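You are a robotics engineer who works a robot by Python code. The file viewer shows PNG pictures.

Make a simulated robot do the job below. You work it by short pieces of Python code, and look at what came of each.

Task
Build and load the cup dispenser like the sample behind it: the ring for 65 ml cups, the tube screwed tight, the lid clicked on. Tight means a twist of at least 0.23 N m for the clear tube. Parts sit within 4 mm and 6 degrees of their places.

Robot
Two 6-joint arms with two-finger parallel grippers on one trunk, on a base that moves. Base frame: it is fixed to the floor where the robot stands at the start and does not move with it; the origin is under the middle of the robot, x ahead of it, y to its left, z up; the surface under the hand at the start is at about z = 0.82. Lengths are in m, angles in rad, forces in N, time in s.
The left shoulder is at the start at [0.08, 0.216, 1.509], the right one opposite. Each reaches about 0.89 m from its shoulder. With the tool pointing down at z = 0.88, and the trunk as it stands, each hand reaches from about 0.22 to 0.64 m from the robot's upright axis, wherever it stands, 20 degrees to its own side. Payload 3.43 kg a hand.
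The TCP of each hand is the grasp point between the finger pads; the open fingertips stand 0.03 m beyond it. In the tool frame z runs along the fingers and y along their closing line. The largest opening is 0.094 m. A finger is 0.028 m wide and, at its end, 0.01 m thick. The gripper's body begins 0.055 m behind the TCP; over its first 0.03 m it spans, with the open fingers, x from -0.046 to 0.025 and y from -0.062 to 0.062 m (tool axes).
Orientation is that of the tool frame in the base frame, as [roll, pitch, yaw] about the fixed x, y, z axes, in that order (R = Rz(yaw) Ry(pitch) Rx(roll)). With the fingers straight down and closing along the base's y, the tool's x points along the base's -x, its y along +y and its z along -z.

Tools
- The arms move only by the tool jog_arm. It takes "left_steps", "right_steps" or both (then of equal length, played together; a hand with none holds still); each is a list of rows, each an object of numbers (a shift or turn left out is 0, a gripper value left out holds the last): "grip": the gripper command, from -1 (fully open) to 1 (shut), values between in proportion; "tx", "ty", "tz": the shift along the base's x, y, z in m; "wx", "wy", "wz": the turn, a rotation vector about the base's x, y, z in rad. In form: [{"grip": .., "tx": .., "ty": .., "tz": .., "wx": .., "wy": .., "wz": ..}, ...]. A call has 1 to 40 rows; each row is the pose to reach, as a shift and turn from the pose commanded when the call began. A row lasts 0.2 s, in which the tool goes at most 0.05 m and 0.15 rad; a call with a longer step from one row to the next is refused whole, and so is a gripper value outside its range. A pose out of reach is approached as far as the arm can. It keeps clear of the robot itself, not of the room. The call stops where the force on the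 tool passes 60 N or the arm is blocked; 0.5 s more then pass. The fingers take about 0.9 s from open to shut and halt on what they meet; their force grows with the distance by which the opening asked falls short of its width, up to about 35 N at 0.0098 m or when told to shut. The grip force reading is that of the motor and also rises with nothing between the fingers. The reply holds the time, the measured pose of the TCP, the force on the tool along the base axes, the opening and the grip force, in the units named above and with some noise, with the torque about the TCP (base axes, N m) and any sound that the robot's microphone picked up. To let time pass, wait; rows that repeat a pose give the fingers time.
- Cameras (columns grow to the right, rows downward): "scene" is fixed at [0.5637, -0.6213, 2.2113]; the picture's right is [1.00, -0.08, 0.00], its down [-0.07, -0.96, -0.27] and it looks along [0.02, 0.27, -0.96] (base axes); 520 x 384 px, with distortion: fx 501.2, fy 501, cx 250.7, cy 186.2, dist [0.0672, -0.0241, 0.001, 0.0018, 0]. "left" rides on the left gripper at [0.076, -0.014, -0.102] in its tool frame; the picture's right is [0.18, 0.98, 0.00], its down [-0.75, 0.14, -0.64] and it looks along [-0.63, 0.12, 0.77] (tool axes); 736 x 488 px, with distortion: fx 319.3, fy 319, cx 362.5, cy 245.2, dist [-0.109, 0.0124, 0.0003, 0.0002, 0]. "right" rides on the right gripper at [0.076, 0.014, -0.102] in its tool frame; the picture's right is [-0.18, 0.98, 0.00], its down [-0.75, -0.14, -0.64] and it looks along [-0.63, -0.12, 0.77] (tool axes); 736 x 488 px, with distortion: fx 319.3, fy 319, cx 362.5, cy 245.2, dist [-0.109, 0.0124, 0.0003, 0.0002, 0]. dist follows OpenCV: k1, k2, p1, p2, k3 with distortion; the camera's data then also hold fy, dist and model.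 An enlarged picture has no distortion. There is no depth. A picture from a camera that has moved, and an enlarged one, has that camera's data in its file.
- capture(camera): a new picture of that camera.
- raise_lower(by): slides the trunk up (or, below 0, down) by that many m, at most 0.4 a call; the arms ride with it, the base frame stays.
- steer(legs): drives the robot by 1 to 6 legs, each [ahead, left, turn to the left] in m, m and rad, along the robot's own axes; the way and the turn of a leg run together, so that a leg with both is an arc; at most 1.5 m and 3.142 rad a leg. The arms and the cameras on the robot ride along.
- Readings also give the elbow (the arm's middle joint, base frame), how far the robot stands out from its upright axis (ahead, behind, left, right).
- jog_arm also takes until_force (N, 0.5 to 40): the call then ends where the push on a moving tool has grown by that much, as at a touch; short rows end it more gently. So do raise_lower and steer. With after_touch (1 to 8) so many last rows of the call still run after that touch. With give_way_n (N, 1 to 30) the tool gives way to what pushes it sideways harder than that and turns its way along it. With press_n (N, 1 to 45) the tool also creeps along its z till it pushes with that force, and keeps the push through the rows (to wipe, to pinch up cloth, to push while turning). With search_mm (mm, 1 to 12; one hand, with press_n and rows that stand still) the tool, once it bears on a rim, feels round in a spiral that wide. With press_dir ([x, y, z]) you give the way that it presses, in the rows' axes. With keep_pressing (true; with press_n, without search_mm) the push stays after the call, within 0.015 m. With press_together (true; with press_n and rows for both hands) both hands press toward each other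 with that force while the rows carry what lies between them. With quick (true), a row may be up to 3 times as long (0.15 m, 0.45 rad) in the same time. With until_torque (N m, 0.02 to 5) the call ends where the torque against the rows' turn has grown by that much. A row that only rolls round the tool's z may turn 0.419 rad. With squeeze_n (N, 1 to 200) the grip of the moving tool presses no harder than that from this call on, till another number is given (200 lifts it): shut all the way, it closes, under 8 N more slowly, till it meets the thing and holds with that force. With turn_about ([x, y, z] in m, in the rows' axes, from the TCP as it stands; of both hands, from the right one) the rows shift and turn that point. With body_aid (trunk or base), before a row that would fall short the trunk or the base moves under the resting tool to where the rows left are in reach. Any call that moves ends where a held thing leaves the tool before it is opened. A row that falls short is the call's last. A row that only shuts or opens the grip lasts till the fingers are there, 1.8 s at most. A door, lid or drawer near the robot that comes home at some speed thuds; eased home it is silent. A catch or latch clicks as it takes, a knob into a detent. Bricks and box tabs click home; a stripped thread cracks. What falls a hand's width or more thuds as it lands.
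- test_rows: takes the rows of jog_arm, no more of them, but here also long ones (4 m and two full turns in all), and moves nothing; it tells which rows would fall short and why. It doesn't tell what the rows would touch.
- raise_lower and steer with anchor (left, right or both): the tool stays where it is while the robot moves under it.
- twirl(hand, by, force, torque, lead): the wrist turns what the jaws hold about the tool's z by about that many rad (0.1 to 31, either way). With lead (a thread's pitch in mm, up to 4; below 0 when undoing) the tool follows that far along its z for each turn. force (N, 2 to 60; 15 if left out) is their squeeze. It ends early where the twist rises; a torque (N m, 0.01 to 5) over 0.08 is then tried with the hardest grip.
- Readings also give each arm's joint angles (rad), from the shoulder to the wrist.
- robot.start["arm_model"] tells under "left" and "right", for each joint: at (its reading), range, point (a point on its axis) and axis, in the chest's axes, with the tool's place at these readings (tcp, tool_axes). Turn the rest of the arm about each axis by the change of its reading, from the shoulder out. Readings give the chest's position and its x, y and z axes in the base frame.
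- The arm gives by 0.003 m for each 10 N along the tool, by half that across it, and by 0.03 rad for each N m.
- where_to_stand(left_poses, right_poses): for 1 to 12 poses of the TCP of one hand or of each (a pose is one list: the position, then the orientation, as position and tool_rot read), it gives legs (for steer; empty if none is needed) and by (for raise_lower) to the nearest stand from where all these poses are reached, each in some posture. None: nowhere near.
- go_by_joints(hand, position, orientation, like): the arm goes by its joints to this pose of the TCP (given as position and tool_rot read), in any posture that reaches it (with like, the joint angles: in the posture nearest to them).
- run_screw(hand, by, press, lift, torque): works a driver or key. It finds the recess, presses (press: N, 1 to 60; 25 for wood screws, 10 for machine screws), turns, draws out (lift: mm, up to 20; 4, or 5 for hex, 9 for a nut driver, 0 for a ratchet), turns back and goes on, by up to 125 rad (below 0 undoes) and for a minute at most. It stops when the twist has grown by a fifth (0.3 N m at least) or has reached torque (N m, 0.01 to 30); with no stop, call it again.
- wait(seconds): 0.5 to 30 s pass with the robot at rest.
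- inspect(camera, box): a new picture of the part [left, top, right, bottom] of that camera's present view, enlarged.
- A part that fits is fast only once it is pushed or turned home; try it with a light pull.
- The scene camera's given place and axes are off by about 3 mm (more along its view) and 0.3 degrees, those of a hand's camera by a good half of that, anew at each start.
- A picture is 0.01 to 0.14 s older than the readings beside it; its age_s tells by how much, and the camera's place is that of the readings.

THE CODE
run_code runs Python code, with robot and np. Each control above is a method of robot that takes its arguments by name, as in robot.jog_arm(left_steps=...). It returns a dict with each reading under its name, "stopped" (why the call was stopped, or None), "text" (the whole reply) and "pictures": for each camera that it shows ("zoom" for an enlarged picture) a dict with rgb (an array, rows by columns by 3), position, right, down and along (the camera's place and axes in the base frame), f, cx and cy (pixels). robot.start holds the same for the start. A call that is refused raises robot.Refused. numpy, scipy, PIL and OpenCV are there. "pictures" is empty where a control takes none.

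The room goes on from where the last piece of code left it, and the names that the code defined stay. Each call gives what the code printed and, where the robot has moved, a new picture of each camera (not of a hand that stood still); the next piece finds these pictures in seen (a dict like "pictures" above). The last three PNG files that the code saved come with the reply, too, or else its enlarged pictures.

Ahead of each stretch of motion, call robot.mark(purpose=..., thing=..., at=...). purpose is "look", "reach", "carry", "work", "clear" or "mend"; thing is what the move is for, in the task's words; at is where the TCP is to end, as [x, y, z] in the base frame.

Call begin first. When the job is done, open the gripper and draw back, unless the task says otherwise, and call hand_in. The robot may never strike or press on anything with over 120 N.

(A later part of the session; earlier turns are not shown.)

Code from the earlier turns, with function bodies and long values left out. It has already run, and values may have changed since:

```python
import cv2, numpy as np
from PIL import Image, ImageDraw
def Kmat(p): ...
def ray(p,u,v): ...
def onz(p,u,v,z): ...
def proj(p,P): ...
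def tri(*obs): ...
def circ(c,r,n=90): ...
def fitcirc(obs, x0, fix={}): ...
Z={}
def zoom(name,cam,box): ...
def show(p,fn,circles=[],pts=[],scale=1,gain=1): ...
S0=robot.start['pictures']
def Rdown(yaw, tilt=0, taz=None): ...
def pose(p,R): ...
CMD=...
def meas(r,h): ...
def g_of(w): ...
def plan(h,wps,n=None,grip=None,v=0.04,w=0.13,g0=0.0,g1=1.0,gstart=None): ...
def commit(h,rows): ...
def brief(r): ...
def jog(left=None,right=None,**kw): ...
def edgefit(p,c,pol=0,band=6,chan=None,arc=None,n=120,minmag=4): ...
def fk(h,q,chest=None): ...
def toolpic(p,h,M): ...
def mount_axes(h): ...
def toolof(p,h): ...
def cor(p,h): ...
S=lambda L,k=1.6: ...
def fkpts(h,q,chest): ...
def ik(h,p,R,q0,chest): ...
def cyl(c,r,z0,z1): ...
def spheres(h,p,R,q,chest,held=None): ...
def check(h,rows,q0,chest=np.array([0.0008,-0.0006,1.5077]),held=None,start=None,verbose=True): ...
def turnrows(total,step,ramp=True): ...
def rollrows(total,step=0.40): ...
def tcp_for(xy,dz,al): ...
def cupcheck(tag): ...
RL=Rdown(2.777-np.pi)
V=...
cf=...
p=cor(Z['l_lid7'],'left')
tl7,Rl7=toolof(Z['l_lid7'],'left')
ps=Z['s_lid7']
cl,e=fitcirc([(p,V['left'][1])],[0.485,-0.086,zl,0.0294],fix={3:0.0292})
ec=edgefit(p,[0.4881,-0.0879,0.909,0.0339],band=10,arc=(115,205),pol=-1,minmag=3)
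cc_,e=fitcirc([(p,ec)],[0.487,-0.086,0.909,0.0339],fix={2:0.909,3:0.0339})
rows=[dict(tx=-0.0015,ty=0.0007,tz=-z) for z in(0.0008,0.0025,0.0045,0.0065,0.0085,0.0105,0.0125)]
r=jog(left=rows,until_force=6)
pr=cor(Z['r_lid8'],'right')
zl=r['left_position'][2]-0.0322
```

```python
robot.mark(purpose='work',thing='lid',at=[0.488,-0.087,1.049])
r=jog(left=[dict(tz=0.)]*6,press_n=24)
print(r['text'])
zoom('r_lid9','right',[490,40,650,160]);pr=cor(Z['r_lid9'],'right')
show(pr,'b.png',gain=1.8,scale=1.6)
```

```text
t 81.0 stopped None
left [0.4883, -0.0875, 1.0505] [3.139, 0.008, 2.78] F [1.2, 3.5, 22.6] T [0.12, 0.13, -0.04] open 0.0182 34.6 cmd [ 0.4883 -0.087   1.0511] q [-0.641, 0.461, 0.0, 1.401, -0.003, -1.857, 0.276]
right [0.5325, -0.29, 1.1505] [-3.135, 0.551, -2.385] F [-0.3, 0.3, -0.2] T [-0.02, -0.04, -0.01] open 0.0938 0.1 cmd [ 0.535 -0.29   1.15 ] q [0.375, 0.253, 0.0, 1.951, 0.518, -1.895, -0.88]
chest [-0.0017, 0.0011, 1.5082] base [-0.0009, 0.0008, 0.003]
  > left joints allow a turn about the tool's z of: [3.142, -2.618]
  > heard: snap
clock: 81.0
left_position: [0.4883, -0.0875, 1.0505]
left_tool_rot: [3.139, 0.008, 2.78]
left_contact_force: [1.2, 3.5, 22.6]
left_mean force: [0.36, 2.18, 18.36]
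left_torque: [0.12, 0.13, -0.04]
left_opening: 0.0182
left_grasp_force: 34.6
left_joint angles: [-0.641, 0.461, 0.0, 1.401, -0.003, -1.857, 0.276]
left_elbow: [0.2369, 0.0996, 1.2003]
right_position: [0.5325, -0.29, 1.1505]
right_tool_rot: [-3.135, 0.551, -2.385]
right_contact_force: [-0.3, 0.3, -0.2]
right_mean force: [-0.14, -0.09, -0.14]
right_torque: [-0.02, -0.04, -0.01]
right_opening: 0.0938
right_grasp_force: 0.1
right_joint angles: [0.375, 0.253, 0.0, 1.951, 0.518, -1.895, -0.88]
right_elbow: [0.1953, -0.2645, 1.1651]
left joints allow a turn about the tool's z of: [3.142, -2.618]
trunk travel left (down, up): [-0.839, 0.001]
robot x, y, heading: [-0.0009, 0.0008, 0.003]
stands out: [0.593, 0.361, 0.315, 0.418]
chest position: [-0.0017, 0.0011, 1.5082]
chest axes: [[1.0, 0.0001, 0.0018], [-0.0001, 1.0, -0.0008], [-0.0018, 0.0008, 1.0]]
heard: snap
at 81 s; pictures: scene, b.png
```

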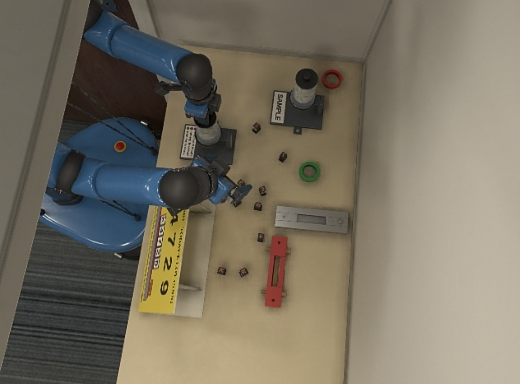

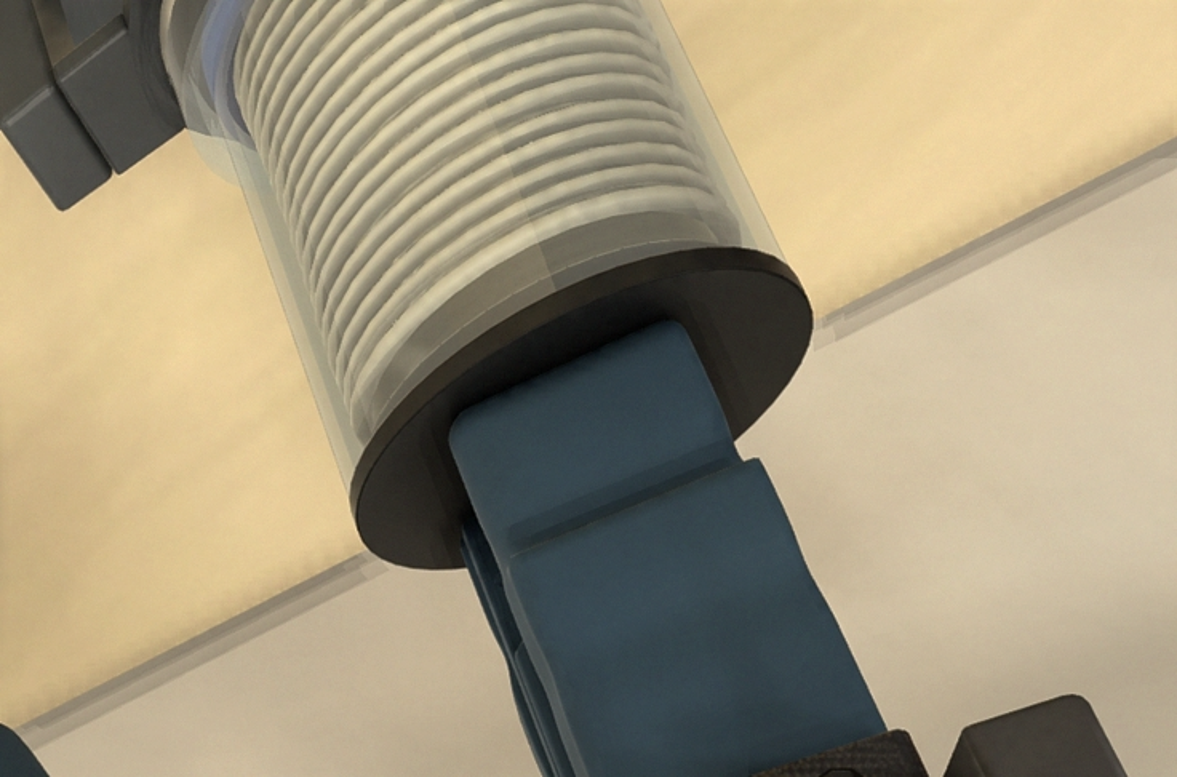

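```python
r=jog(left=[dict(tz=0.003),dict(tz=0.0055),dict(tz=0.0055),dict(tz=0.0055)])
print(r.get('left_mean force'))
```

```text
t 81.9 stopped None
left [0.4883, -0.0875, 1.0506] [3.139, 0.008, 2.78] F [1.7, 1.0, 10.3] T [0.03, -0.02, 0.03] open 0.0182 35.7 cmd [ 0.4883 -0.087   1.0566] q [-0.641, 0.457, 0.0, 1.41, -0.003, -1.861, 0.276]
right [0.5352, -0.291, 1.1504] [-3.135, 0.551, -2.385] F [0.0, 0.7, -0.6] T [-0.04, 0.03, 0.0] open 0.0938 0.0 cmd [ 0.535 -0.29   1.15 ] q [0.375, 0.255, 0.0, 1.953, 0.518, -1.897, -0.88]
chest [-0.0016, -0.0006, 1.5063] base [-0.0009, 0.0008, 0.003]
  > left joints allow a turn about the tool's z of: [3.142, -2.618]
[0.52, 1.7, 11.12]
at 82 s; pictures: scene
```

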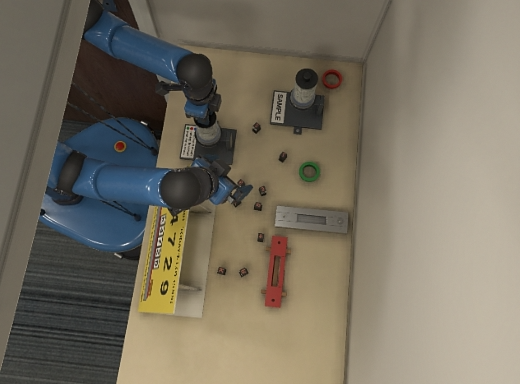

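```python
r=jog(left=[dict(tz=0.003),dict(tz=0.0055),dict(tz=0.0055),dict(tz=0.0055),dict(tz=0.0055)])
print(r.get('left_mean force'))
zoom('r_lid10','right',[490,40,650,160]);show(Z['r_lid10'],'b.png',gain=1.8,scale=1.6)
```

```text
t 83.0 stopped None
left [0.4884, -0.0875, 1.0506] [3.141, 0.003, 2.778] F [-0.3, 0.0, -2.2] T [-0.01, -0.05, 0.02] open 0.0182 34.6 cmd [ 0.4883 -0.087   1.0621] q [-0.641, 0.456, 0.0, 1.412, -0.002, -1.866, 0.276]
right [0.5364, -0.2917, 1.1493] [-3.137, 0.551, -2.387] F [0.7, 0.6, -0.1] T [-0.01, -0.02, 0.0] open 0.0938 0.0 cmd [ 0.535 -0.29   1.15 ] q [0.375, 0.255, 0.0, 1.953, 0.518, -1.897, -0.88]
chest [0.0008, -0.0011, 1.5067] base [-0.0009, 0.0008, 0.003]
  > left joints allow a turn about the tool's z of: [3.142, -2.618]
[-0.15, 0.23, -1.78]
at 83 s; pictures: scene, b.png
```

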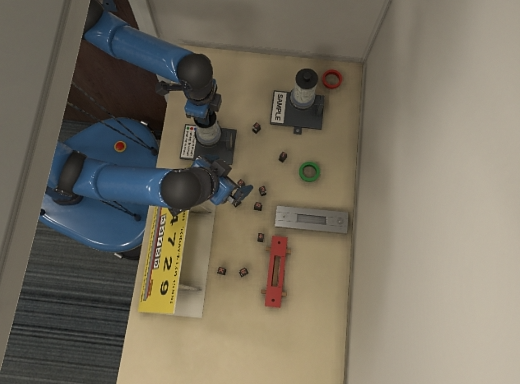

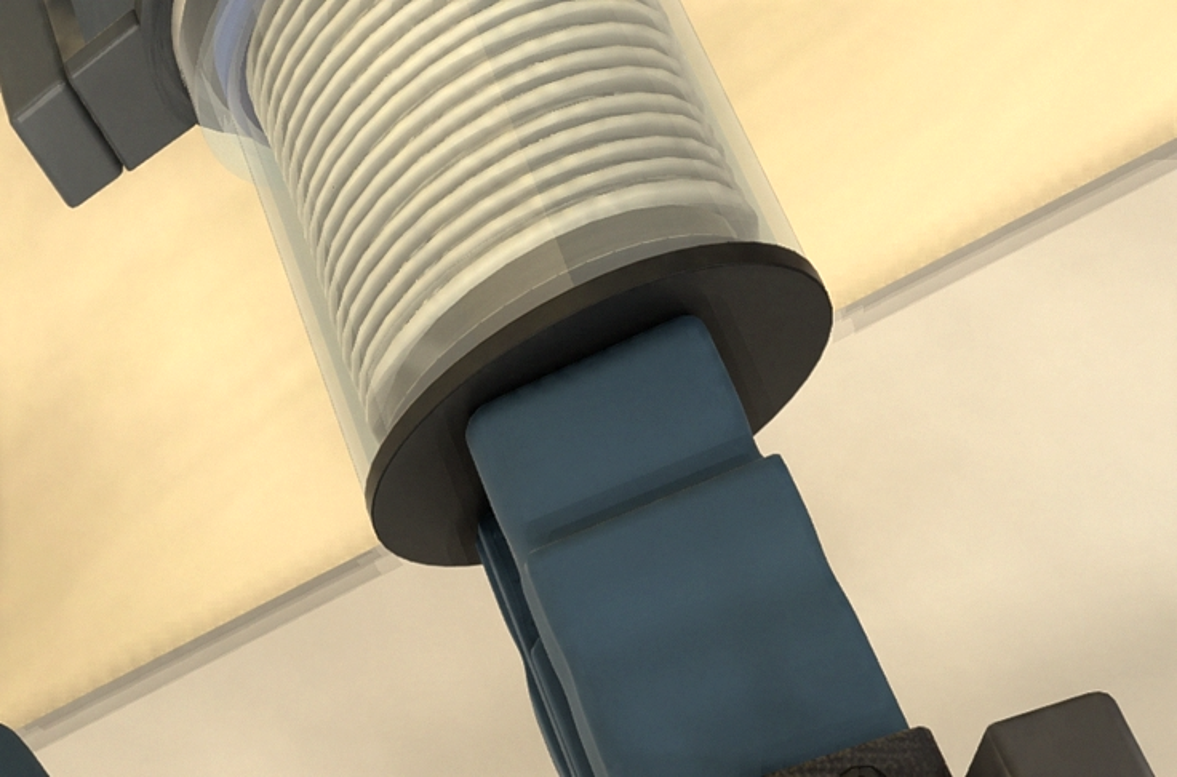

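```python
CMD['left']=[np.array([0.4884,-0.0875,1.0512]),RL]
rows=plan('left',[([0.4884,-0.0875,1.082],RL),([0.51,-0.03,1.092],RL),([0.555,0.07,1.09],RL)],grip=-1.0)
rows=[dict(grip=g_of(0.05))]+rows
check('left',rows,r['left_joint angles'])
tt=robot.test_rows(left_steps=rows)['text'];print(tt)
if 'every row' in tt:
    robot.mark(purpose='clear',thing='lid',at=[0.555,0.07,1.09])
    r=jog(left=rows)
    zoom('f_s','scene',[170,55,350,190]);show(Z['f_s'],'a.png',gain=1.3,scale=1.8)
    zoom('f_r','right',[470,0,660,160]);pr=cor(Z['f_r'],'right');show(pr,'b.png',gain=1.8,scale=1.5)
    zoom('f_r2','right',[370,130,480,250]);show(Z['f_r2'],'c.png',gain=1.8,scale=1.5)
```

```text
row 3 err 0.0 margin 0.008 [-0.5415  0.4536  0.      1.5455  0.0001 -1.9993  0.1768]
row 4 err 0.0 margin -0.0 [-0.4647  0.4422  0.      1.565   0.0001 -2.0073  0.0999]
row 5 err 0.0 margin 0.0 [-0.3893  0.4407  0.      1.5661  0.0001 -2.007   0.0245]
row 6 err 0.0 margin 0.008 [-0.3211  0.4476  0.      1.5517  0.0001 -1.9994 -0.0437]
row 7 err 0.0 margin 0.012 [-0.2968  0.4519  0.      1.5427  0.0001 -1.9948 -0.068 ]
left 8 rows; joint margin -0.0 q end [-0.2968  0.4519  0.      1.5427  0.0001 -1.9948 -0.068 ] {('tube', 'finger'): (np.float64(0.014), 0)}
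every row is in reach
t 85.6 stopped None
left [0.5535, 0.0706, 1.087] [-3.141, 0.003, 2.777] F [-0.3, -0.1, -0.3] T [-0.01, 0.01, 0.0] open 0.0939 0.1 cmd [0.555 0.07  1.09 ] q [-0.297, 0.447, 0.0, 1.548, 0.0, -1.991, -0.066]
right [0.5363, -0.2917, 1.149] [-3.135, 0.55, -2.389] F [-1.0, 0.2, 0.2] T [-0.04, 0.01, 0.01] open 0.0938 0.1 cmd [ 0.535 -0.29   1.15 ] q [0.375, 0.255, 0.0, 1.953, 0.518, -1.897, -0.88]
chest [0.0007, -0.0011, 1.5068] base [-0.0009, 0.0008, 0.003]
  > left joints allow a turn about the tool's z of: [2.793, -2.967]
at 86 s; pictures: scene, left, a.png, b.png, c.png
```

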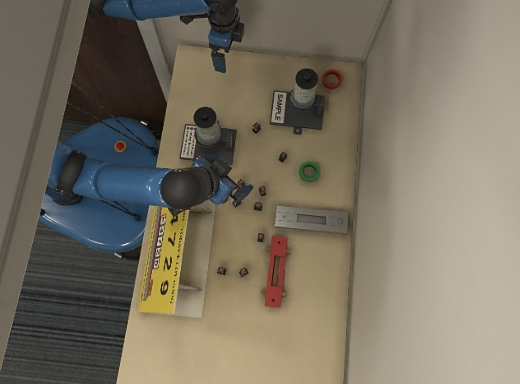

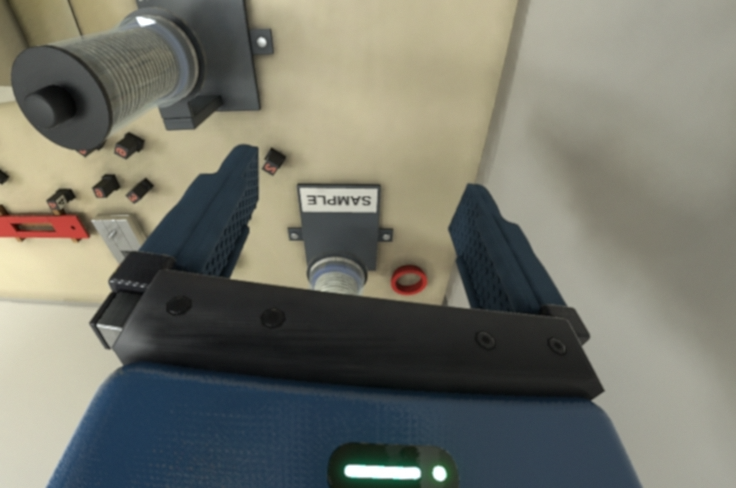

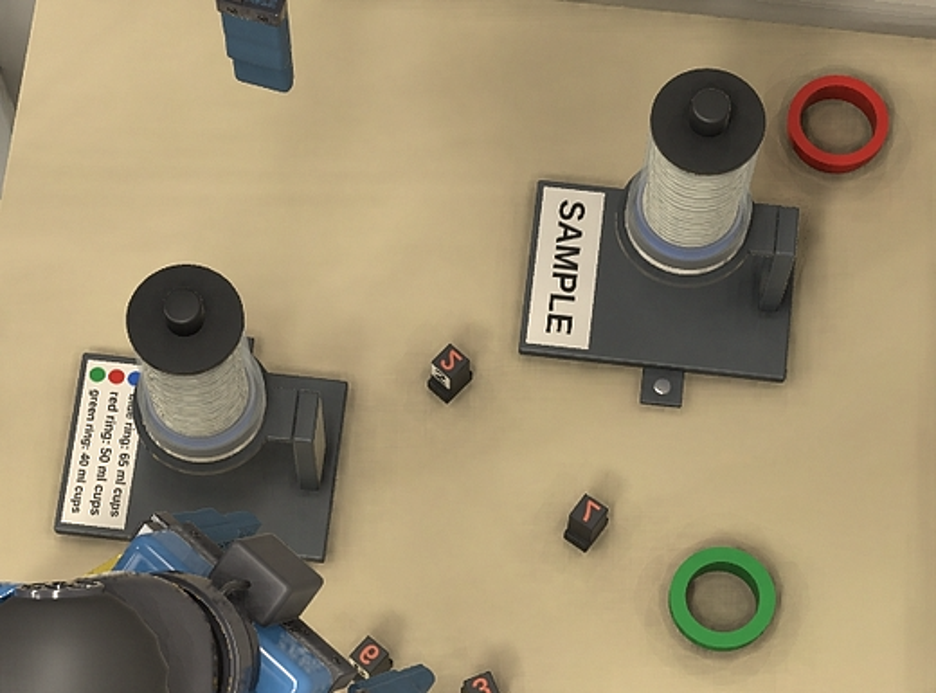

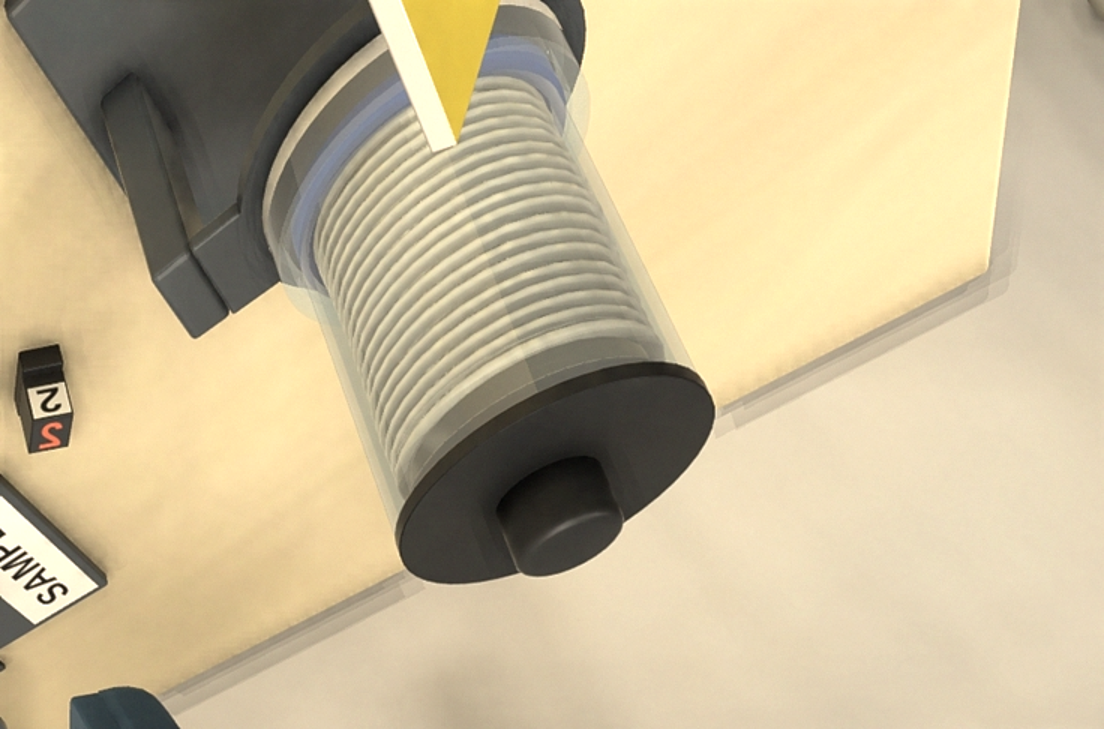

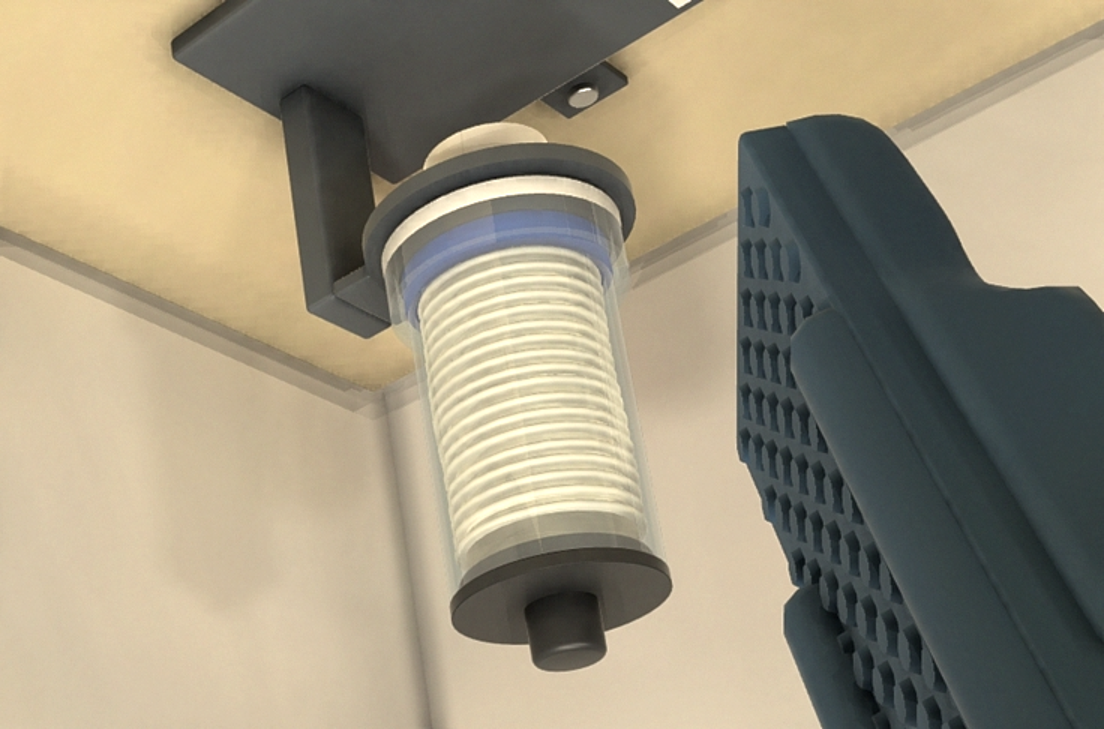

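```python
fs=Z['f_s'];fr=cor(Z['f_r'],'right');fr2=cor(Z['f_r2'],'right')
print('built',fitcirc([(fs,S([(126,319),(245,319),(185,264),(185,373)],1.8)),(fr,S([(715,415),(660,374),(540,400),(400,540),(455,583),(660,497)],1.5))],[0.487,-0.087,1.018,0.0295]))
print('sample',fitcirc([(fs,S([(650,120),(766,120),(708,68),(708,172)],1.8)),(fr2,S([(672,582),(600,556),(520,568),(452,615),(500,643),(635,620)],1.5))],[0.7585,0.0,1.018,0.0295]))
now=robot.capture(camera='scene')['pictures']['scene']['rgb'];a=S0['scene']['rgb']
im=np.hstack([a[40:330,130:370],now[40:330,130:370]]);Image.fromarray(im).resize((im.shape[1]*2,im.shape[0]*2),Image.BICUBIC).save('a.png')
```

```text
built (array([ 0.4868, -0.0921,  1.0213,  0.0294]), 0.0005876297823534648)
sample (array([ 0.7575, -0.001 ,  1.0189,  0.0299]), 0.0010440802686610563)
at 86 s; pictures: a.png
```

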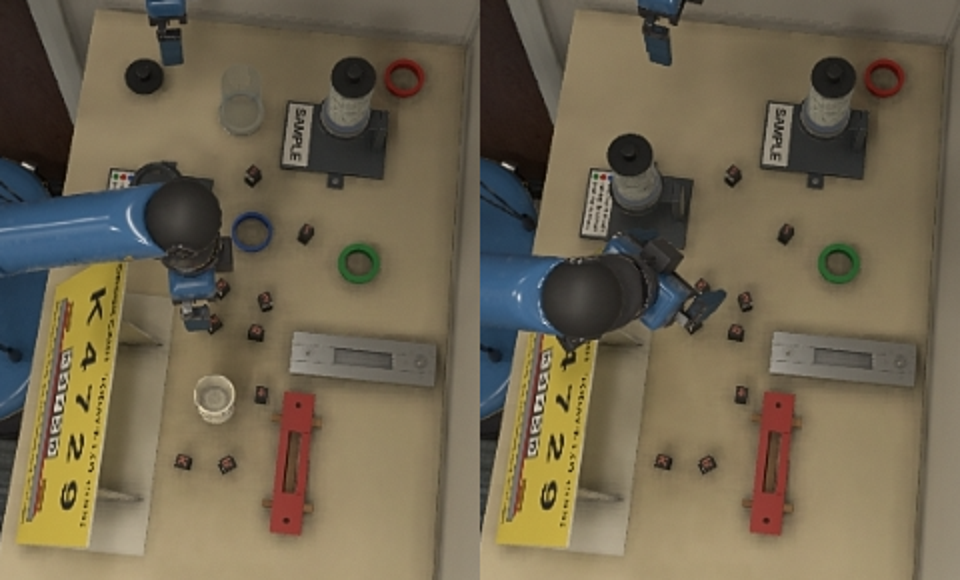

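Request:
hand_in()

```text
Handed in.
```

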